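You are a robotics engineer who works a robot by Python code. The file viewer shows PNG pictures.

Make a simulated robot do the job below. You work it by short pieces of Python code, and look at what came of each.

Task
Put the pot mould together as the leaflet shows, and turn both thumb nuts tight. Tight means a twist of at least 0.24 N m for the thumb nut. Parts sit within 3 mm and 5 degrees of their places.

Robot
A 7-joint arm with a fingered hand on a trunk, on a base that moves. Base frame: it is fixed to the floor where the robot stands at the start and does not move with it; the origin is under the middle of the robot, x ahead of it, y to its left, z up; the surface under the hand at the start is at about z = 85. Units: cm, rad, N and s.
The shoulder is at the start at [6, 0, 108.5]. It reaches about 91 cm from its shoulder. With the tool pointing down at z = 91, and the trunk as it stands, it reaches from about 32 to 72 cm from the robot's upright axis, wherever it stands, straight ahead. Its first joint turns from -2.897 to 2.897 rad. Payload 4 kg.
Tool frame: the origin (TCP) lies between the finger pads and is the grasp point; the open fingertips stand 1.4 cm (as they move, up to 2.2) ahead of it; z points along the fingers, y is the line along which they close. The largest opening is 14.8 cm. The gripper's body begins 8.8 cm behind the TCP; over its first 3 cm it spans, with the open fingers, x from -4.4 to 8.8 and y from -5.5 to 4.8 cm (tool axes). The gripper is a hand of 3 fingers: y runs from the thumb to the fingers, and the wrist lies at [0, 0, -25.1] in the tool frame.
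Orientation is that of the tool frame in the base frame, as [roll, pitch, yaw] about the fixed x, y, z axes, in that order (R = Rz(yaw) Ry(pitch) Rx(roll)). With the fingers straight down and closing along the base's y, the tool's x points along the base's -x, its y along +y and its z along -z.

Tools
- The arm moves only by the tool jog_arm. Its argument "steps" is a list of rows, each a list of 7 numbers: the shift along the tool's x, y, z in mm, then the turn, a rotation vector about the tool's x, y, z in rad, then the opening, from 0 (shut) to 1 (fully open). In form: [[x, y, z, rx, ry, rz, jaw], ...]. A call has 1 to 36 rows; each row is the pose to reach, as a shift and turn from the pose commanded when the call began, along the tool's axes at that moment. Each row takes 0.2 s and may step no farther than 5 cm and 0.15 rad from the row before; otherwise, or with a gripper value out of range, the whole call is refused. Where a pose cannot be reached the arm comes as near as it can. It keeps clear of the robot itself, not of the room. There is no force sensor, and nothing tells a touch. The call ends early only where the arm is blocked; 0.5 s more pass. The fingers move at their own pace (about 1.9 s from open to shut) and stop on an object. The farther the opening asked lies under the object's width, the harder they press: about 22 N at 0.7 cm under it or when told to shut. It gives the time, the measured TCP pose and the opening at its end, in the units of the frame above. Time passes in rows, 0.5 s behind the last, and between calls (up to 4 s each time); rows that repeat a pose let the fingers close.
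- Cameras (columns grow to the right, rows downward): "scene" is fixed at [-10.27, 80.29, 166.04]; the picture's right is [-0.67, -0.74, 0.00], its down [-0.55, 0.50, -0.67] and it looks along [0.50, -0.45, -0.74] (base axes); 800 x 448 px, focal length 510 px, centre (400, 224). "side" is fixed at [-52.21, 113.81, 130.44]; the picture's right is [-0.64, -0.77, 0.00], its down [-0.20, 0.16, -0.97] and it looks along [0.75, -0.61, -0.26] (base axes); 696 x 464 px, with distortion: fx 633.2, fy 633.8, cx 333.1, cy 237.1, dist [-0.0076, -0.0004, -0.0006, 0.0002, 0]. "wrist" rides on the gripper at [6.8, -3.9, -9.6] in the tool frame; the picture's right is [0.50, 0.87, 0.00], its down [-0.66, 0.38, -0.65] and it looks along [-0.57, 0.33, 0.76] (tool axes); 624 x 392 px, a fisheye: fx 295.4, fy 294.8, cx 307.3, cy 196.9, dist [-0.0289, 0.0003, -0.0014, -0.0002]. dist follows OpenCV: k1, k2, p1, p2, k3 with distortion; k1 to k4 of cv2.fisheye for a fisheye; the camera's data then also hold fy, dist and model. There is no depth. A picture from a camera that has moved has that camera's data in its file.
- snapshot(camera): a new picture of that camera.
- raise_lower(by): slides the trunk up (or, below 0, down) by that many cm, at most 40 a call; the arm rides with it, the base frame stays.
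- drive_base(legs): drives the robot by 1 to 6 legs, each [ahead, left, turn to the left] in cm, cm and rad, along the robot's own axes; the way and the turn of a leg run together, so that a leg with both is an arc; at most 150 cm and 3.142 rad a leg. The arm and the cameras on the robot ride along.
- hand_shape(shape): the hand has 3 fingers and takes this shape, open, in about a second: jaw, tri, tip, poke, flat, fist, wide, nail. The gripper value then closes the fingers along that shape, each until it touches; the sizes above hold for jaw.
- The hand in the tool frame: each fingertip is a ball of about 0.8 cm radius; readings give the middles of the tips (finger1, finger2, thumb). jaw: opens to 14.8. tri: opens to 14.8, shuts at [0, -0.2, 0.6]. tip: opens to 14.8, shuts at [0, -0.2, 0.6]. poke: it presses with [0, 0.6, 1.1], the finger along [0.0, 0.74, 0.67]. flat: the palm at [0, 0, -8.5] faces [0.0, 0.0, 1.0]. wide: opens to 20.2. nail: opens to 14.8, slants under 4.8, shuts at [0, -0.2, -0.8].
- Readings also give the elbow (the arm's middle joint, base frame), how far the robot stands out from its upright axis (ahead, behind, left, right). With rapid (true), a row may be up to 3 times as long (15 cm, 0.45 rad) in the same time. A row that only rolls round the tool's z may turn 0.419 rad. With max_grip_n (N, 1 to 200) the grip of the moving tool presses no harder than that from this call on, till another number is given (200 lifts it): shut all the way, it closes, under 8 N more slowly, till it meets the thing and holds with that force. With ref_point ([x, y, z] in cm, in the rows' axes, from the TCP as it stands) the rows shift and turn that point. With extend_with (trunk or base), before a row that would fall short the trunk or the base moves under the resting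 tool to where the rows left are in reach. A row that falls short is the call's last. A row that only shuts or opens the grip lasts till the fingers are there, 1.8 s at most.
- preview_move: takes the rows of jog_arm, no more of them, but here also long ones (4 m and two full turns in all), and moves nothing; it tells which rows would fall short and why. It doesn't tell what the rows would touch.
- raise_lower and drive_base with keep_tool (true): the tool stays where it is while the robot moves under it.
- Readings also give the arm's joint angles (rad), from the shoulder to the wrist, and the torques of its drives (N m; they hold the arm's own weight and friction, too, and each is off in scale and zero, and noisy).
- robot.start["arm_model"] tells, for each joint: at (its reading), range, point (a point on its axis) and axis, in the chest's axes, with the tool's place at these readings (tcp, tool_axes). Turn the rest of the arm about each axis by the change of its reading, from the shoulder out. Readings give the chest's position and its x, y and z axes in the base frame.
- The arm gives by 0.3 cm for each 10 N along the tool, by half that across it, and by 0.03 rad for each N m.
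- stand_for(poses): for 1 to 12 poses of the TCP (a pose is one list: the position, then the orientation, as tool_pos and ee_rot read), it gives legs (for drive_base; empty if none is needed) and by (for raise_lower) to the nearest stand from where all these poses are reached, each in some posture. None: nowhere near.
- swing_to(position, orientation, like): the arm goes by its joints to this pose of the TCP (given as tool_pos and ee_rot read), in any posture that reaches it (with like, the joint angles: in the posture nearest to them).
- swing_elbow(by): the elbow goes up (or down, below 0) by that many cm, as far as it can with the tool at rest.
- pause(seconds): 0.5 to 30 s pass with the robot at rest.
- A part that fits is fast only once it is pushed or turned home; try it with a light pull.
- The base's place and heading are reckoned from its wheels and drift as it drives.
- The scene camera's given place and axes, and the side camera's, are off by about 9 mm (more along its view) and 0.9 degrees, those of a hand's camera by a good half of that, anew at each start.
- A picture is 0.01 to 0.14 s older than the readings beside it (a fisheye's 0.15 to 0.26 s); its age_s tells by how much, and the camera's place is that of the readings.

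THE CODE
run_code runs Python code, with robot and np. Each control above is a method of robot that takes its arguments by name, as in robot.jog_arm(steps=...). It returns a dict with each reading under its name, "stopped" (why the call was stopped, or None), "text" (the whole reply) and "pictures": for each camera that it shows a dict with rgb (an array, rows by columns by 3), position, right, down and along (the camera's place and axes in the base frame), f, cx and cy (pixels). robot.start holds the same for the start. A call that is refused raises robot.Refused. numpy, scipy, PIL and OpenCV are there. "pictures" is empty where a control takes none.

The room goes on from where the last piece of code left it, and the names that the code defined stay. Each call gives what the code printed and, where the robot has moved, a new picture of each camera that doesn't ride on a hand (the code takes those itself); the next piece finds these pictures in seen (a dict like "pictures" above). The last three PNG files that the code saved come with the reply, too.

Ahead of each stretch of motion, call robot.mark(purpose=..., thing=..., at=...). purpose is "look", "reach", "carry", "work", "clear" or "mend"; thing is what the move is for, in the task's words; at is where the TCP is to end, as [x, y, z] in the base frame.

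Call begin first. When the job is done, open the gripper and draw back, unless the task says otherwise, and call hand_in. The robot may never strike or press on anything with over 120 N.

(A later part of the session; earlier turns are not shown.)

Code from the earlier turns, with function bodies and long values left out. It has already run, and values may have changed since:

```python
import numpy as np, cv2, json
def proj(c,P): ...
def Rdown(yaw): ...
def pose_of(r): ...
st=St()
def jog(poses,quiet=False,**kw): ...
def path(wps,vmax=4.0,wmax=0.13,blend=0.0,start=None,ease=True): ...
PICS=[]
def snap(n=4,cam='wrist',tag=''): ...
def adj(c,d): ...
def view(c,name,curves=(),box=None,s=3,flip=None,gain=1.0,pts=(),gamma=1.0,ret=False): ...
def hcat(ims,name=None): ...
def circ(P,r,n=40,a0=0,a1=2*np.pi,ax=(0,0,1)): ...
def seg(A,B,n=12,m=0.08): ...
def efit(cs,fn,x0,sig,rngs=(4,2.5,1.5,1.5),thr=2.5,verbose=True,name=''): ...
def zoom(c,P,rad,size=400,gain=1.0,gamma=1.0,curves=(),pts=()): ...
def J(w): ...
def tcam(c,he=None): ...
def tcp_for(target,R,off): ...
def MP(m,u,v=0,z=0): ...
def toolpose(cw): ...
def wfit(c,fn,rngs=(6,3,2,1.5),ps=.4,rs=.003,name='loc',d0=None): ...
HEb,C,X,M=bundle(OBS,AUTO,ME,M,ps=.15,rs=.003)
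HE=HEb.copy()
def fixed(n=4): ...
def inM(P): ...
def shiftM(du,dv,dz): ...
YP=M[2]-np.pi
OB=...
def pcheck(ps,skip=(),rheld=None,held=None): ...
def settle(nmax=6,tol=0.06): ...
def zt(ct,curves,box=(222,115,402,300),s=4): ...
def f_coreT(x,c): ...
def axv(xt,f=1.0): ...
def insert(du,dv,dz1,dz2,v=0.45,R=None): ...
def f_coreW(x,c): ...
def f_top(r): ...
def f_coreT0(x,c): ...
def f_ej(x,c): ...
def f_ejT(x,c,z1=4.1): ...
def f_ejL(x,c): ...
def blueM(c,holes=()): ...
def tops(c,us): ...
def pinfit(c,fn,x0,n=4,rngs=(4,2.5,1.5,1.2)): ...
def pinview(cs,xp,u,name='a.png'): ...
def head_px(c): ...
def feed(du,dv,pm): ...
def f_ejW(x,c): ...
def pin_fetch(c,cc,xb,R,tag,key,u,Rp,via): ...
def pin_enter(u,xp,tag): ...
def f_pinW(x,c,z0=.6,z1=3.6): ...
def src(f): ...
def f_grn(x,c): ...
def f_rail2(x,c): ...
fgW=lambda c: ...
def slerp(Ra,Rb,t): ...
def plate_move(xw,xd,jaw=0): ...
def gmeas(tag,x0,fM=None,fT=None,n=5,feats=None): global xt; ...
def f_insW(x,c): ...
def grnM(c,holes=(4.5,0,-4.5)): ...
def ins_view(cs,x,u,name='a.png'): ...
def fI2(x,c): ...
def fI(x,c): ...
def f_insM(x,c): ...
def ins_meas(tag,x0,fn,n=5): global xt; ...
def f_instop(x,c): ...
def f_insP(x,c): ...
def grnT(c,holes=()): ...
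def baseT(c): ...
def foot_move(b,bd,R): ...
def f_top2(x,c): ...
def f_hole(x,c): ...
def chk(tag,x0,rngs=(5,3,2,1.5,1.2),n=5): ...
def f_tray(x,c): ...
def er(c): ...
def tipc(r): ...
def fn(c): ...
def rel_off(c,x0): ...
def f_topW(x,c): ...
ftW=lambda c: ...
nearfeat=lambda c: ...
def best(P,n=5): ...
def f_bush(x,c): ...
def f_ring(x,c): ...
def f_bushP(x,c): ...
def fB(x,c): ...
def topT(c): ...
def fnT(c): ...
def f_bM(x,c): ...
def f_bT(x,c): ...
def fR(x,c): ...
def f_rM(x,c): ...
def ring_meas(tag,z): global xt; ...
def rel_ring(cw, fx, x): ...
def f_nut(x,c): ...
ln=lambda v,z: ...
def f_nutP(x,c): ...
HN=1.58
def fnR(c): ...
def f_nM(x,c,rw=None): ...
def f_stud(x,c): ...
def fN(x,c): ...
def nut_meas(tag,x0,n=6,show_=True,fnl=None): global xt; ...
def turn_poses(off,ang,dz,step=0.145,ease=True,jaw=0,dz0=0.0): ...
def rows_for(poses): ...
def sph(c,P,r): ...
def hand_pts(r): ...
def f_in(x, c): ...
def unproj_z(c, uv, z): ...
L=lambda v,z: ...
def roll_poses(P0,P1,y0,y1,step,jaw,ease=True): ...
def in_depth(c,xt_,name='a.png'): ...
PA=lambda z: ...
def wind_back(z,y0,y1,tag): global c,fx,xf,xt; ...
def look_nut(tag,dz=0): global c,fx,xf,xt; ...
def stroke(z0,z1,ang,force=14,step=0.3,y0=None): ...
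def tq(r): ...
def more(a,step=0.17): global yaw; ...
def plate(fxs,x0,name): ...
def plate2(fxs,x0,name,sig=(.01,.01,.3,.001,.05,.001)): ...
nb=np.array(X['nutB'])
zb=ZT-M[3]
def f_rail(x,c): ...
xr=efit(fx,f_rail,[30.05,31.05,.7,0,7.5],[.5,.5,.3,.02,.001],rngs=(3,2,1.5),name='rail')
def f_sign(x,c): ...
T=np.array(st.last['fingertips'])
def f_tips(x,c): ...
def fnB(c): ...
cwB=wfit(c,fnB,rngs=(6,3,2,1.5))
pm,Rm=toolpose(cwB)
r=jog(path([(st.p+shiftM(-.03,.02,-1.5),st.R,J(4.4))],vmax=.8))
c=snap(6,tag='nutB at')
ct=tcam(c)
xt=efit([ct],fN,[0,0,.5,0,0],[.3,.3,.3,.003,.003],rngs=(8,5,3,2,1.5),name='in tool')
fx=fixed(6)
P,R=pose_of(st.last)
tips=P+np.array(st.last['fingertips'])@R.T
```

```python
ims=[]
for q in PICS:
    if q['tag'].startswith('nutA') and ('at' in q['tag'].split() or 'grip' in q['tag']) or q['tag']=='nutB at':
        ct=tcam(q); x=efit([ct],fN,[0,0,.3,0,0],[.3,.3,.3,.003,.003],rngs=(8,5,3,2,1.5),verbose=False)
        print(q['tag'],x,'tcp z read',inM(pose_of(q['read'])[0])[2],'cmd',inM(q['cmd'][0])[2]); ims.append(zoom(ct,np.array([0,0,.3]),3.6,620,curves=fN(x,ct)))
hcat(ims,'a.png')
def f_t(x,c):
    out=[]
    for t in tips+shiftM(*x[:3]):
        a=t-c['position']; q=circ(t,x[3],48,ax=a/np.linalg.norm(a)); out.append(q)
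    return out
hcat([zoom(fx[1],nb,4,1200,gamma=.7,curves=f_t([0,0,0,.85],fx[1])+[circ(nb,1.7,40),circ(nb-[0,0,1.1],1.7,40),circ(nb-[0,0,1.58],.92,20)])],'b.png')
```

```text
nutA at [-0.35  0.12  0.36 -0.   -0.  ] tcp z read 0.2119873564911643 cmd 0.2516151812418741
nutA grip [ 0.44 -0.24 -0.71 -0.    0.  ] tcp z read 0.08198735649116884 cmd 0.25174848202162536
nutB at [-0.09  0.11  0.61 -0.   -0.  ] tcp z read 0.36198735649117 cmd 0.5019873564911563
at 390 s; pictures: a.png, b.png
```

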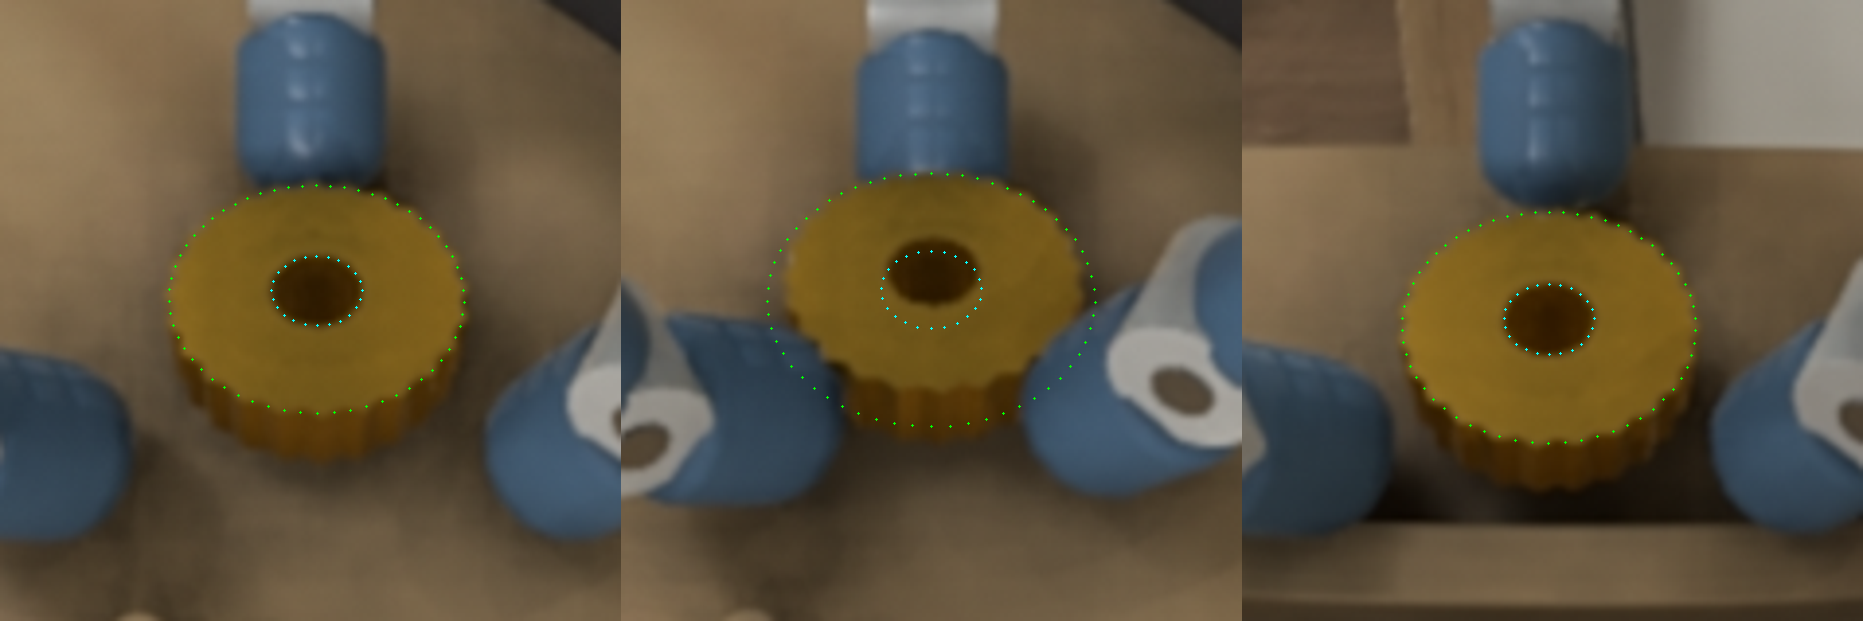

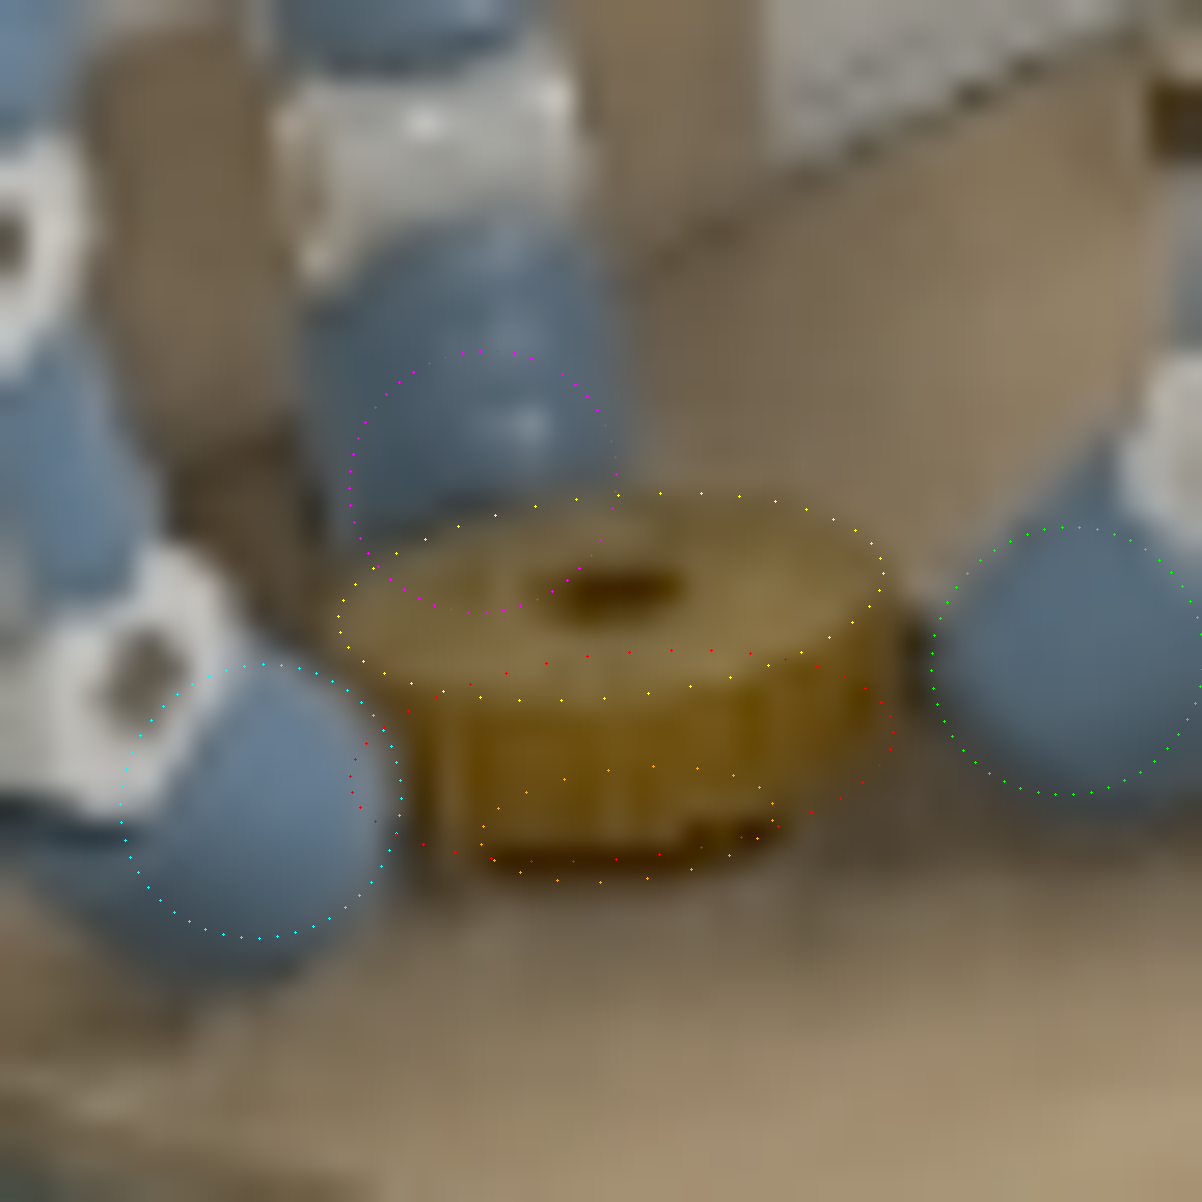

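```python
P=st.p+[0,0,-.15]
r=jog([(st.p,st.R,J(3.85)),(P,st.R,J(3.85)),(P,st.R,0.0),(P,st.R,0.0)],max_grip_n=12)
print(tipc(r))
if np.linalg.norm(np.array(r['fingertips'])[:,:2],axis=1).max()>2.7: settle()
c=snap(6,tag='nutB grip'); ct=tcam(c)
xt=efit([ct],fN,[-.1,.1,.35,0,0],[.3,.3,.2,.02,.02],rngs=(5,3,2,1.5),name='in tool')
fx=fixed(6)
hcat([zt(ct,fN(xt,ct))]+[zoom(q,nb,5,600,gamma=.8) for q in fx],'a.png')
```

```text
{'time_s': 391.6, 'tool_pos': [44.42, 71.33, 87.54], 'ee_rot': [3.14, -0.005, -1.765], 'grip_width': 3.77, 'fingertips': [[1.92, 1.09, 0.38], [-1.99, 1.15, 0.35], [-0.04, -2.36, 0.38]], 'joint angles': [-0.546, 1.229, -0.3, 0.593, 0.29, 1.347, -2.224], 'joint torques': [-0.09, -20.75, -1.4, -6.05, 0.05, 0.02, 0.04]} 
(array([-0.05, -0.07]), np.float64(2.2893319635306892))
in tool [-0.206, 0.043, 0.414, -0.005, -0.008] n 75 med px 0.24
at 392 s; pictures: scene, side, a.png
```

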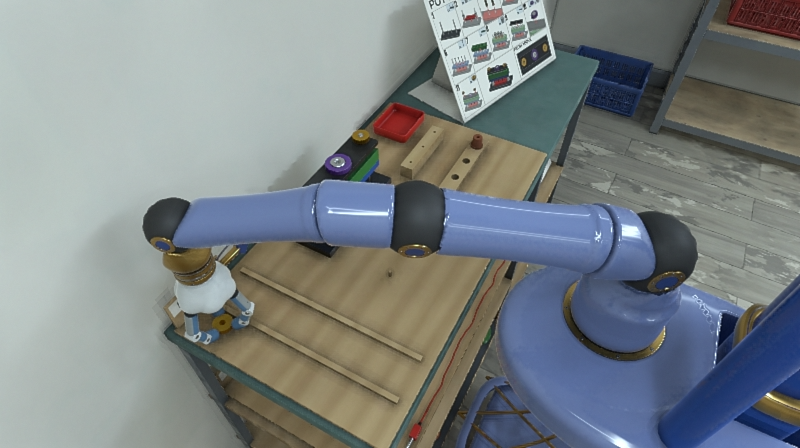

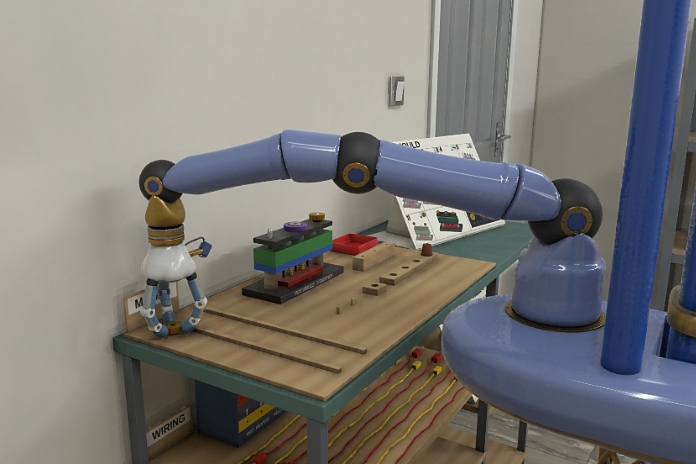

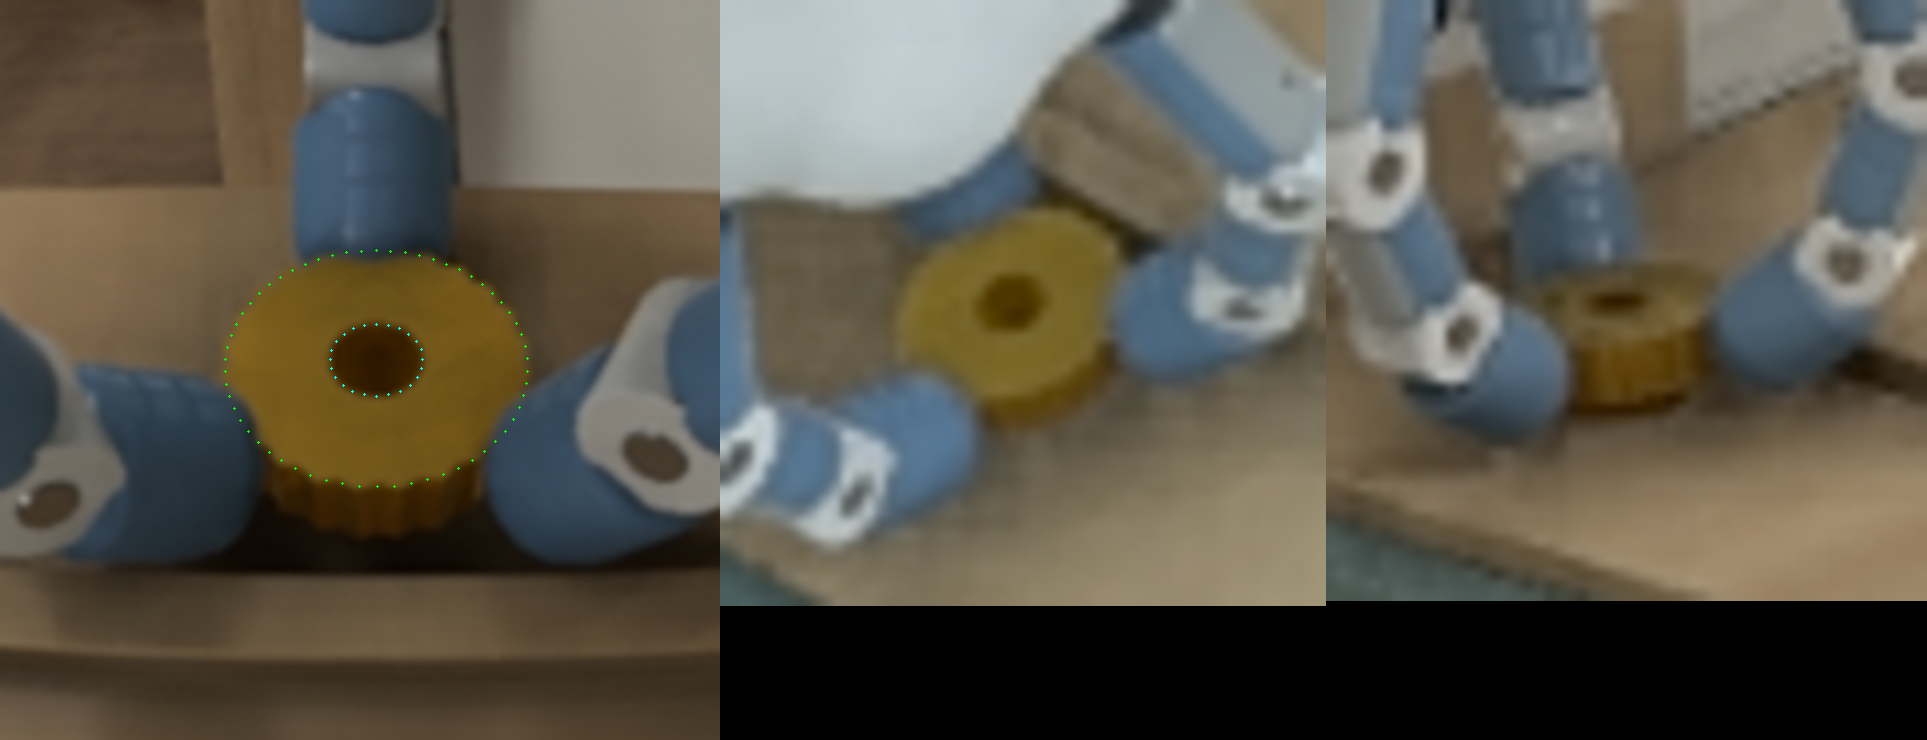

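```python
robot.mark(purpose='carry',thing='thumb nut',at=[float(v) for v in MP(M,8.5,0,12.8)])
r=jog([(st.p+shiftM(-.03,-.05,.5),st.R,0),(st.p+shiftM(-.05,-.15,1.3),st.R,0)])
c=snap(6,tag='nutB up'); ct=tcam(c)
xt=efit([ct],fN,xt,[.3,.3,.2,.02,.02],rngs=(5,3,2,1.5),name='in tool')
fx=fixed(6)
hcat([zt(ct,fN(xt,ct))]+[zoom(q,nb+[0,0,1],5,600,gamma=.8) for q in fx],'a.png')
```

```text
{'time_s': 392.6, 'tool_pos': [44.3, 71.24, 88.86], 'ee_rot': [3.14, -0.005, -1.765], 'grip_width': 3.77, 'fingertips': [[1.92, 1.09, 0.38], [-1.89, 1.09, 0.46], [-0.04, -2.36, 0.38]], 'joint angles': [-0.548, 1.204, -0.3, 0.602, 0.284, 1.363, -2.222], 'joint torques': [-0.18, -20.94, -1.68, -6.39, 0.0, 0.09, 0.07]} 
in tool [-0.239, 0.051, 0.462, -0.008, -0.013] n 74 med px 0.20
at 393 s; pictures: scene, side, a.png
```

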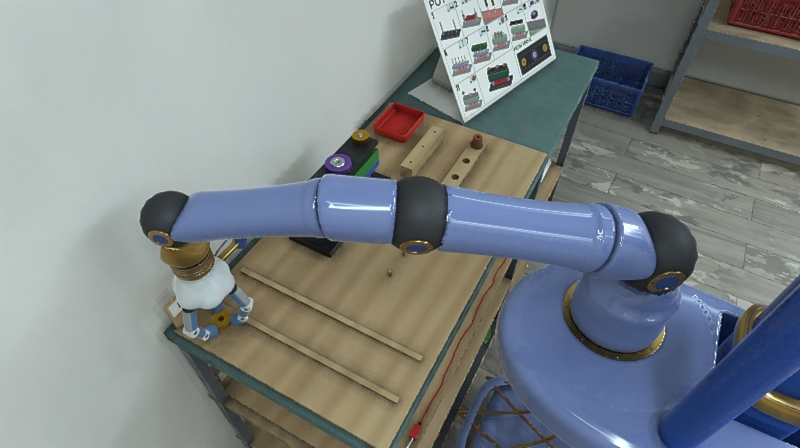

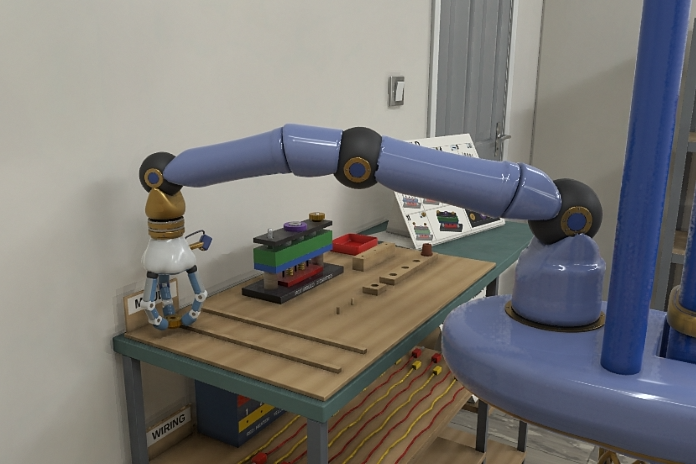

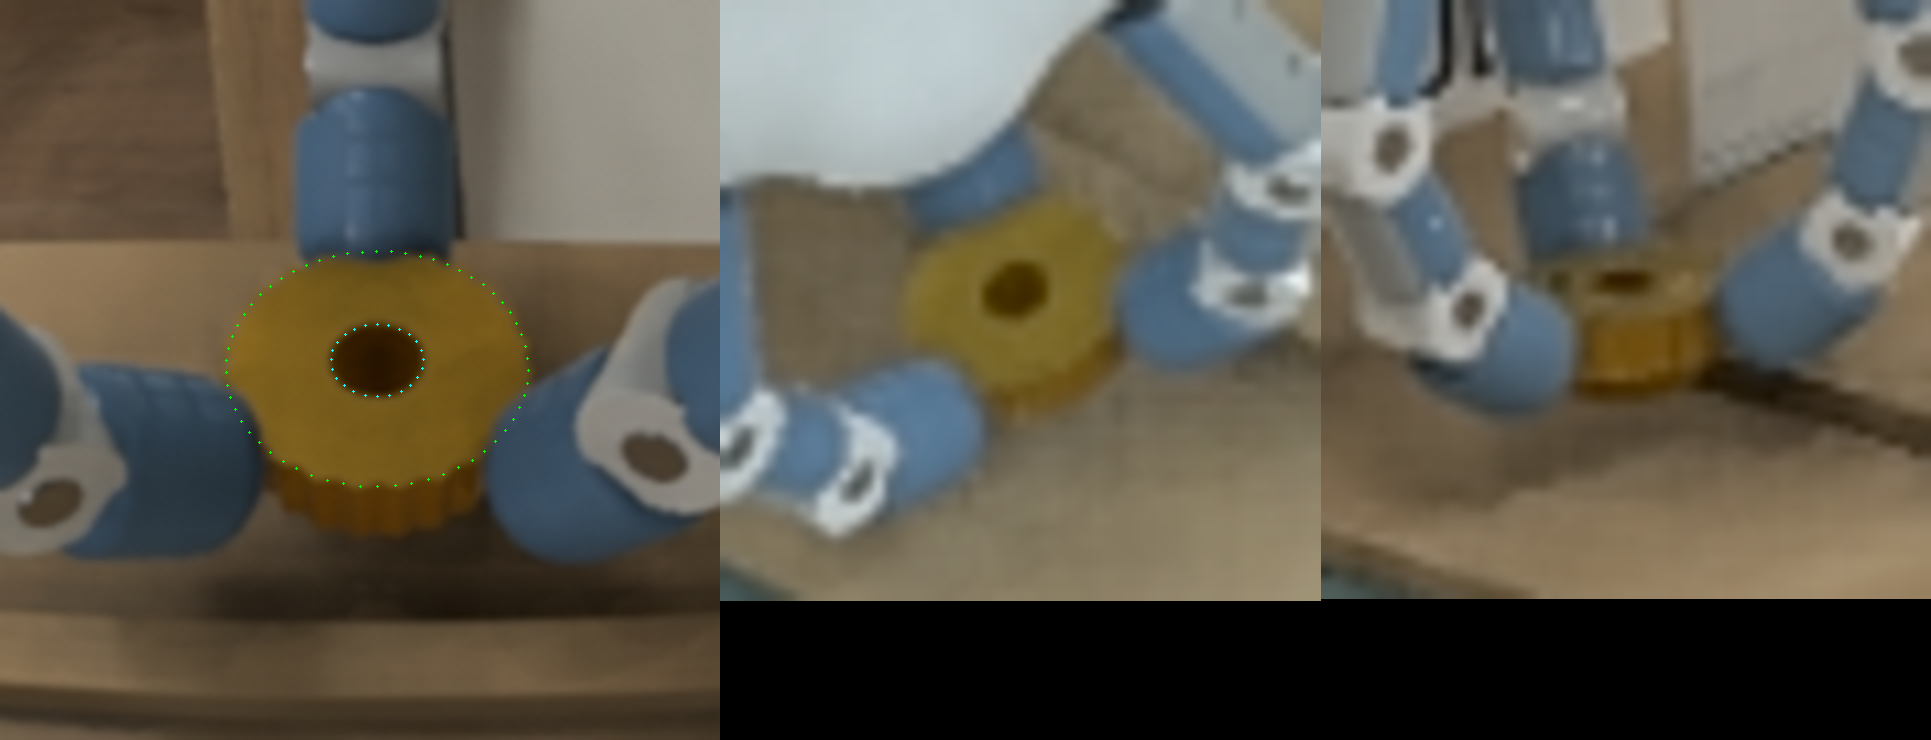

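```python
SP=[8.5,0.0]; YSB=YP+2.8; RB=Rdown(YSB)
xt_true=np.array([-.05,-.03,.3])
Pst=tcp_for(MP(M,8.5,0,13.2+HN),RB,xt_true)
wps=[(MP(M,31.5,1.5,5.5),Rdown(YP+2.63),0),(MP(M,22,0,14.0),Rdown(YP+2.7),0),(MP(M,14,-.1,16.6),Rdown(YP+2.77),0),(Pst+shiftM(1.2,0,.9),RB,0),(Pst,RB,0)]
ps=path(wps,vmax=2.6); print(len(ps))
held=(np.array([[0,0,.3+z] for z in(.5,1.0)]+[[.9*np.cos(a),.9*np.sin(a),.9] for a in np.arange(0,6.28,.8)]),.85)
OB.pop('nutB',None)
assert pcheck(ps,rheld=2.3,held=held,skip=('board','rail2'))>0.3
pv=robot.preview_move(steps=rows_for(ps)); assert 'every row' in pv['text'],pv['text']
r=jog(ps)
c=snap(6,tag='nutB over'); ct=tcam(c); fx=fixed(8); c0=adj(c,HE)
xt=efit([ct],fN,xt,[.3,.3,.2,.02,.02],rngs=(5,3,2,1.5),name='in tool')
hcat([zt(ct,fN(xt,ct))]+[zoom(q,MP(M,8.5,0,13),4,600,gamma=.7,curves=f_stud([8.5,0,12.5],q)) for q in fx],'a.png')
view(c0,'b.png',[proj(c0,q) for q in topT(c0)+grnM(c0,())],(0,0,624,392),2.4) if 0 else None
zoom(c0,MP(M,6,0,10),14,1000,gamma=.7,curves=topT(c0)+grnM(c0,())+f_stud([8.5,0,12.5],c0)+[circ(MP(M,0,0,11.75),2.55,40)]).save('b.png')
```

```text
14
clearance [(0.33, 'pilL'), (1.7, 'sign'), (2.27, 'topM'), (3.63, 'wall'), (3.72, 'iL')]
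{'time_s': 396.0, 'tool_pos': [49.52, 47.04, 102.25], 'ee_rot': [3.139, 0.0, -1.585], 'grip_width': 3.63, 'fingertips': [[1.92, 1.09, 0.38], [-1.84, 1.22, 0.45], [-0.04, -2.36, 0.38]], 'joint angles': [-0.297, 0.665, -0.375, 1.227, 0.237, 1.293, -2.848], 'joint torques': [0.06, -16.53, -2.13, -6.74, -0.07, 0.03, 0.02]} 
in tool [-0.219, 0.077, 0.451, -0.009, -0.003] n 71 med px 0.21
at 396 s; pictures: scene, side, a.png, b.png
```

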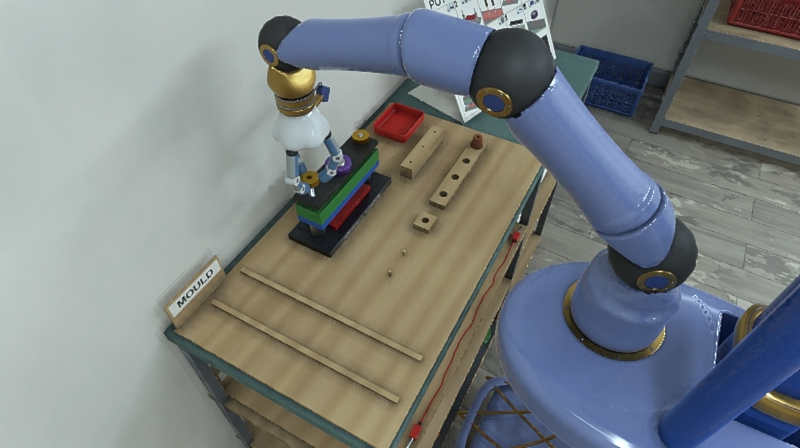

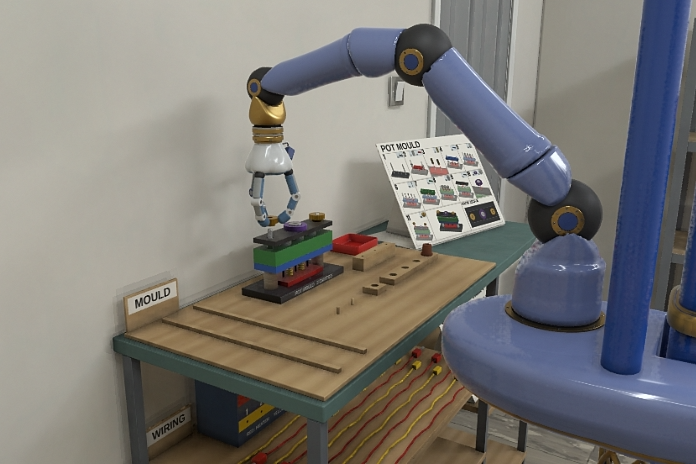

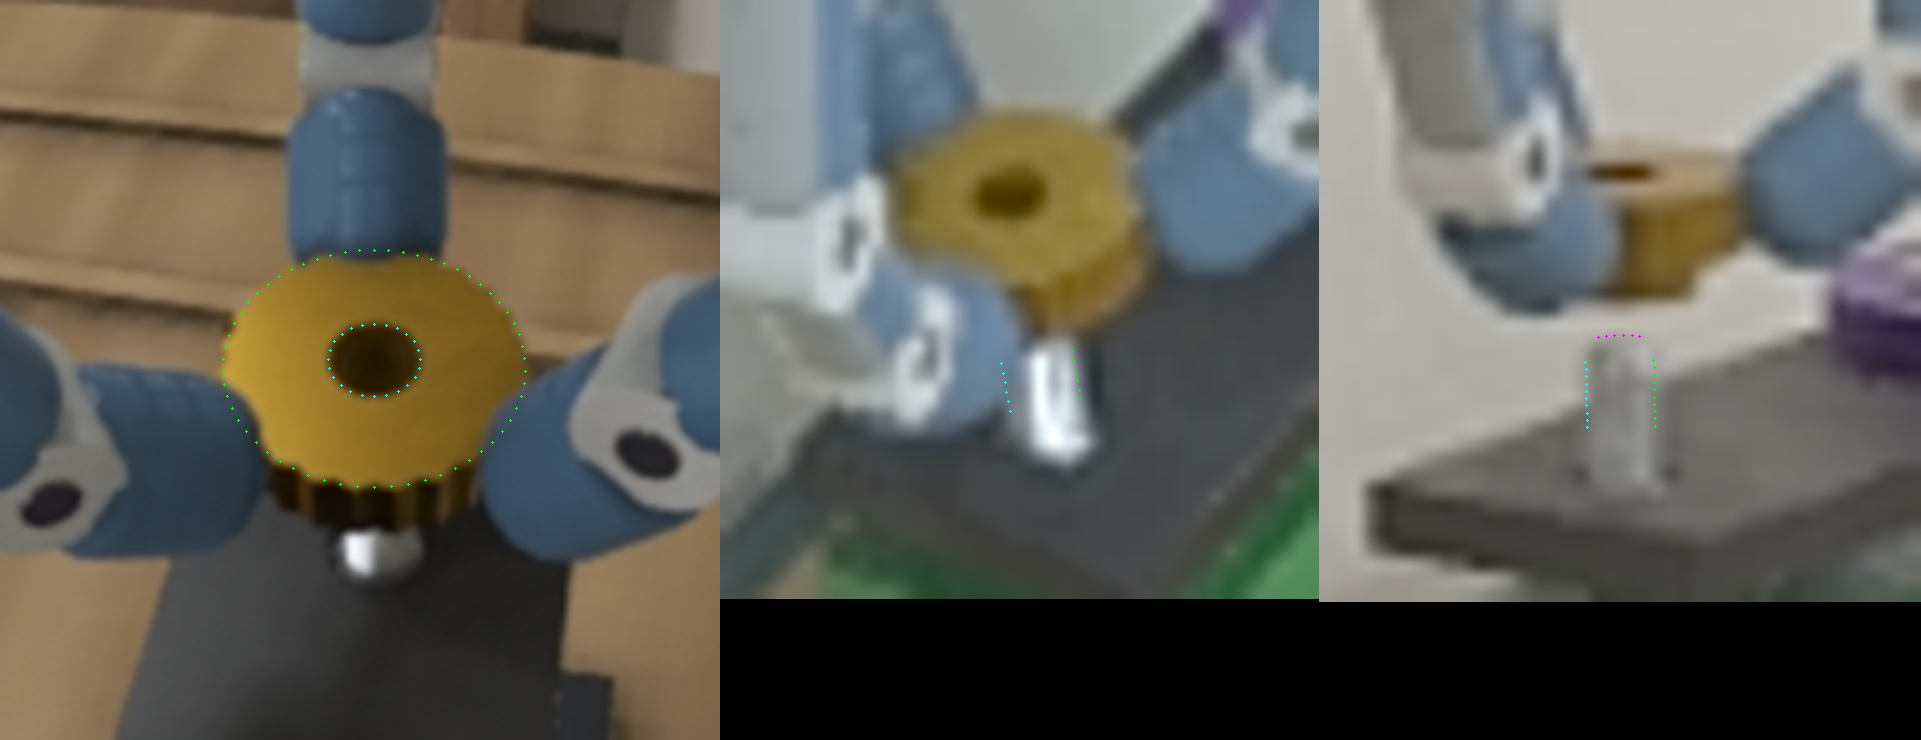

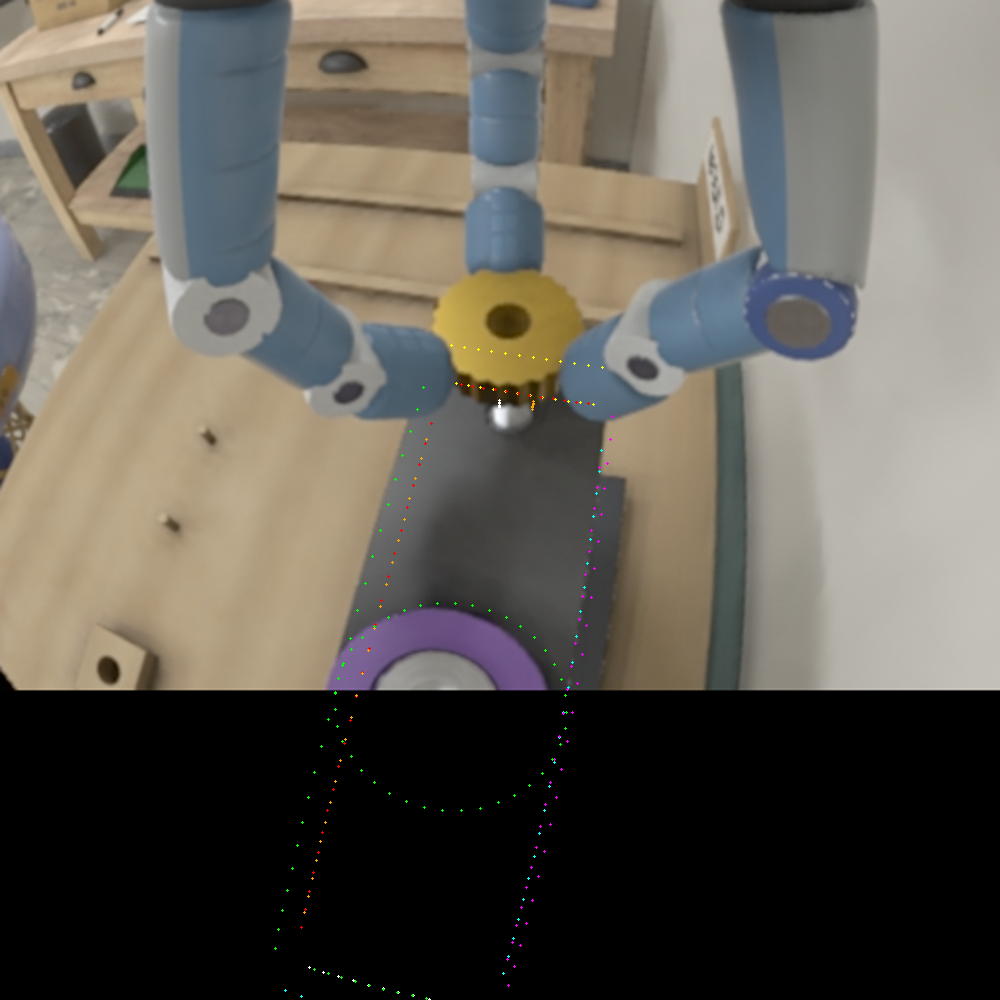

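```python
fx=fixed(12)
def f_bore(x,c):
    T=MP(M,x[0],x[1],x[2]+HN); B=MP(M,*x[:3]); out=[circ(T,.5,16)]
    q=circ(T,1.69,72)
    P,R=pose_of(st.last); tp=P+np.array(st.last['fingertips'])@R.T
    chain=np.vstack([t+(t-P)*[1,1,0]/np.linalg.norm((t-P)[:2])*s*.75+[0,0,s*.75] for t in tp for s in np.linspace(0,3,7)])
    def vis(Q):
        ok=np.ones(len(Q),bool)
        for t in chain:
            d=Q-c['position']; L=np.linalg.norm(d,axis=1); d/=L[:,None]; s=d@(t-c['position']); dist=np.linalg.norm(c['position']+d*s[:,None]-t,axis=1)
            ok&=~((dist<1.15)&(s<L+.8))
        return ok
    key=(c['cam'],'q')
    if key not in VIS: VIS[key]=vis(q)
    ok=VIS[key]; idx=np.where(ok)[0]
    for g in np.split(idx,np.where(np.diff(idx)>1)[0]+1):
        if len(g)>2: out.append(q[g])
    return out
VIS={}
xb_=efit(fx,f_bore,[8.5,0,13.1],[.3,.3,.3],rngs=(2.5,1.5,1.2),name='nut foot by top face')
xs_=efit(fx,f_stud,[8.5,0,12.5],[.3,.3,.3],rngs=(1.5,1.2),name='stud')
P,R=pose_of(st.last); print('read',inM(P),'cmd',inM(st.p))
for nm,o in(('fit',xt[:3]),('tips',np.array([*tipc(st.last)[0],.3]))): print(nm,inM(P+R@(o+[0,0,HN])))
hcat([zoom(q,MP(M,8.5,0,13),3.2,900,gamma=.7,curves=f_stud(xs_,q)+f_bore(xb_,q)) for q in fx],'a.png')
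```

```text
nut foot by top face [8.522, -0.104, 13.247] n 80 med px 0.15
stud [8.598, -0.091, 12.512] n 33 med px 0.17
read [ 8.58 -0.23 14.89] cmd [ 8.46 -0.05 15.08]
fit [ 8.81 -0.23 12.86]
tips [ 8.55 -0.14 13.01]
at 396 s; pictures: a.png
```

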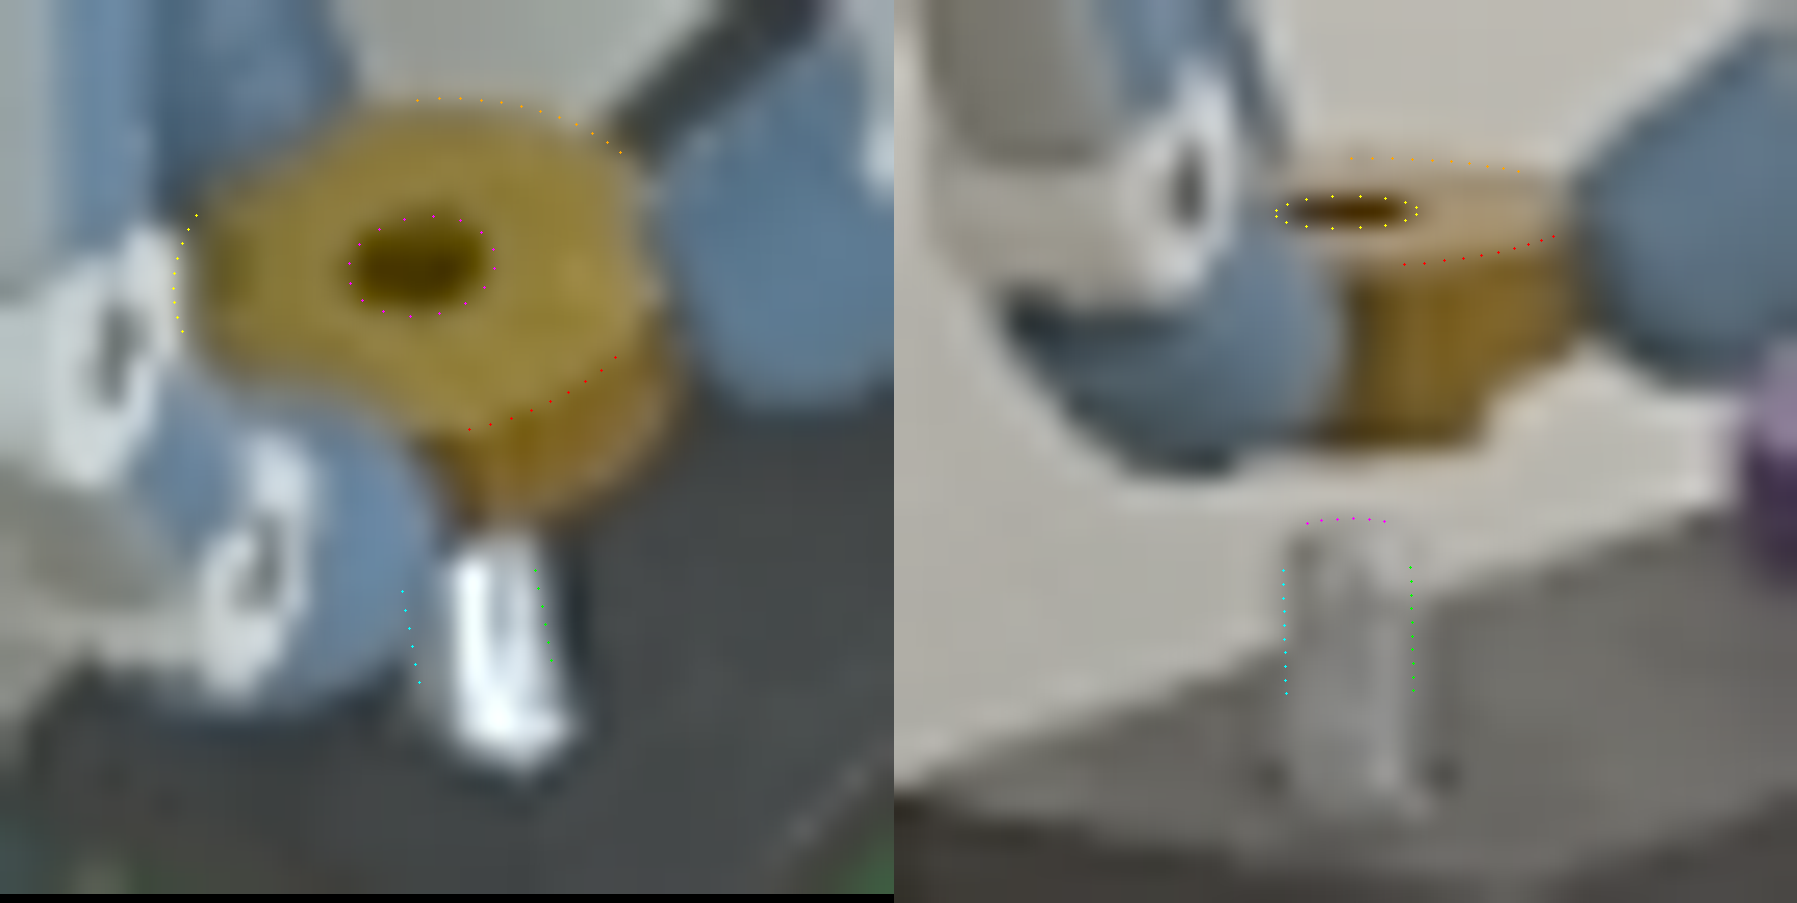

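```python
r=insert(0.0,0.04,.3,.62,v=.35)
def nutB_meas(tag,x0):
    global c,fx,xt,VIS
    c=snap(6,tag=tag); ct=tcam(c); fx=fixed(10); VIS={}
    xt=efit([ct],fN,xt,[.3,.3,.2,.02,.02],rngs=(5,3,2,1.5),name='in tool')
    x=efit(fx,f_bore,x0,[.3,.3,.3],rngs=(2.5,1.5,1.2),name='nut foot by top face')
    P,R=pose_of(st.last); print('read',inM(P),'cmd',inM(st.p))
    hcat([zt(ct,fN(xt,ct)+[seg(xt[:3],xt[:3]+[0,0,5],12)])]+[zoom(q,MP(M,8.5,0,12.8),3.2,600,gamma=.7,curves=f_stud([8.5,-.03,12.5],q)+f_bore(x,q)) for q in fx],'a.png')
    return x
xb_=nutB_meas('nutB tip',xb_+[0,.04,-.62])
```

```text
{'time_s': 396.7, 'tool_pos': [49.56, 46.91, 101.79], 'ee_rot': [3.139, -0.002, -1.586], 'grip_width': 3.63, 'fingertips': [[1.92, 1.09, 0.38], [-1.84, 1.22, 0.45], [-0.04, -2.36, 0.38]], 'joint angles': [-0.295, 0.672, -0.372, 1.232, 0.237, 1.281, -2.848], 'joint torques': [-0.02, -16.77, -1.83, -6.32, 0.04, -0.05, 0.04]} 
in tool [-0.223, 0.079, 0.457, -0.01, -0.0] n 71 med px 0.22
nut foot by top face [8.484, -0.02, 12.666] n 80 med px 0.16
read [ 8.44 -0.23 14.43] cmd [ 8.46 -0.01 14.46]
at 397 s; pictures: scene, side, a.png
```

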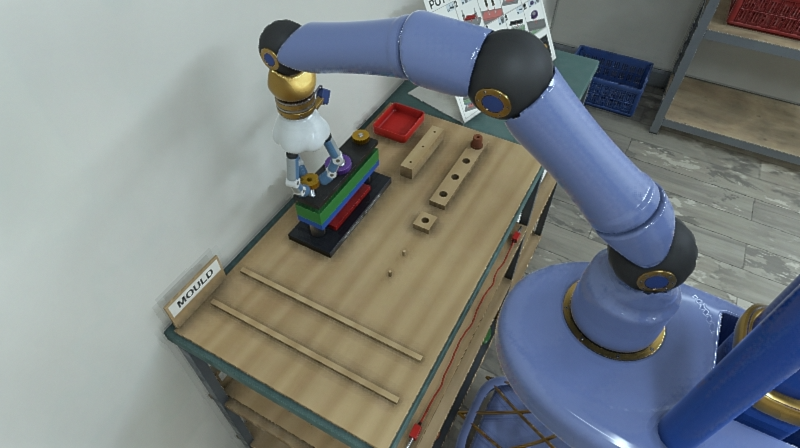

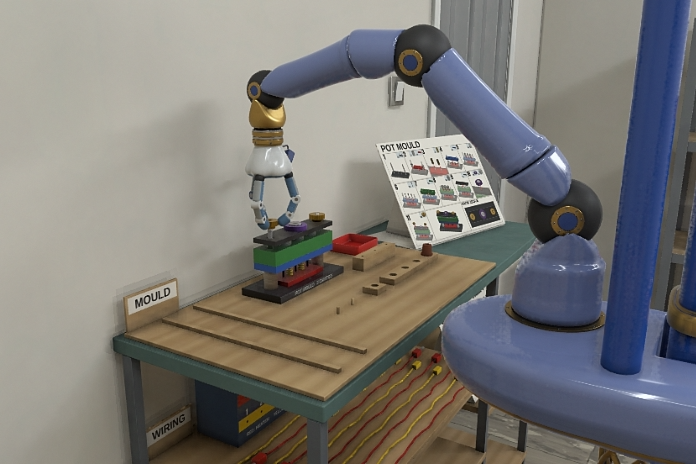

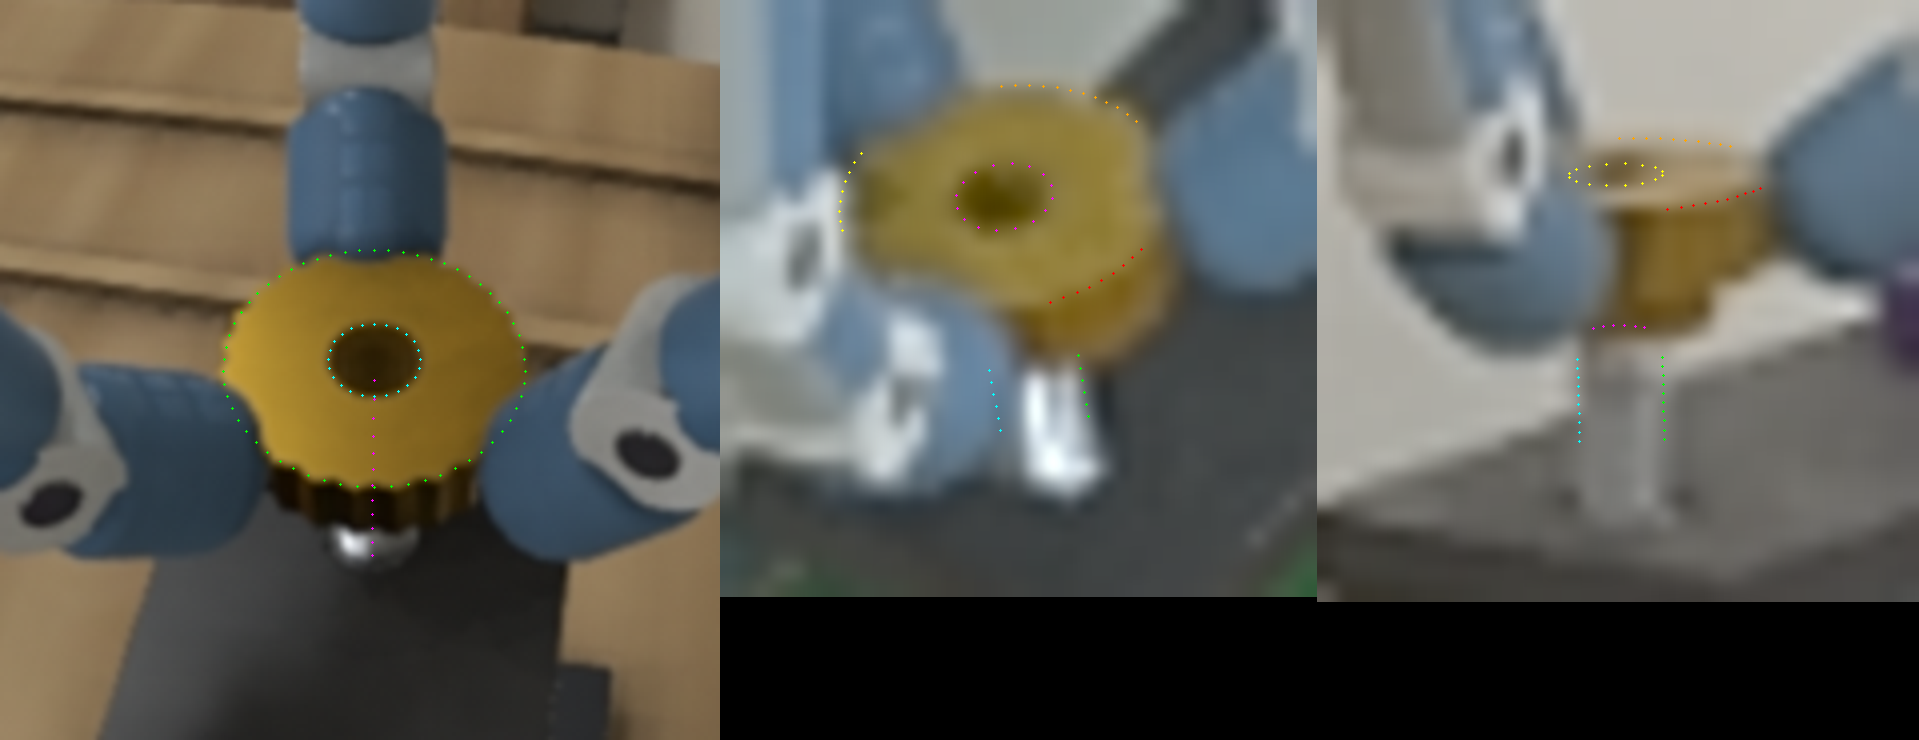

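```python
r=insert(0,0,.2,.55,v=.2)
c=snap(4,tag='nutB on1'); ct=tcam(c); x1=efit([ct],fN,xt,[.3,.3,.2,.02,.02],rngs=(5,3,2,1.5),name='in tool')
if r['joint torques'][1]<-15.3 and np.abs(x1[:3]-xt[:3]).max()<0.15:
    r=insert(0,0,.3,.95,v=.3); xb_=nutB_meas('nutB on2',xb_+[0,0,-1.43])
else: xb_=nutB_meas('nutB on1',xb_+[0,0,-.3])
```

```text
{'time_s': 397.8, 'tool_pos': [49.73, 46.88, 101.19], 'ee_rot': [3.139, 0.0, -1.585], 'grip_width': 3.58, 'fingertips': [[1.92, 1.09, 0.38], [-1.92, 1.13, 0.39], [-0.04, -2.36, 0.38]], 'joint angles': [-0.293, 0.675, -0.368, 1.244, 0.239, 1.265, -2.852], 'joint torques': [0.81, -16.62, -2.23, -5.99, -0.2, 0.06, 0.04]} 
in tool [-0.231, 0.064, 0.469, 0.001, -0.007] n 72 med px 0.16
{'time_s': 398.9, 'tool_pos': [49.6, 47.0, 100.41], 'ee_rot': [3.141, -0.001, -1.585], 'grip_width': 3.56, 'fingertips': [[1.92, 1.09, 0.38], [-1.92, 1.13, 0.39], [-0.04, -2.36, 0.38]], 'joint angles': [-0.312, 0.686, -0.396, 1.257, 0.26, 1.25, -2.862], 'joint torques': [-0.74, -15.01, -1.5, -4.98, 0.13, 0.15, 0.11]} 
in tool [-0.191, 0.053, 0.38, -0.008, 0.002] n 72 med px 0.31
nut foot by top face [8.478, -0.004, 11.284] n 76 med px 0.10
read [ 8.51 -0.16 13.05] cmd [ 8.46 -0.01 12.96]
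at 399 s; pictures: scene, side, a.png
```

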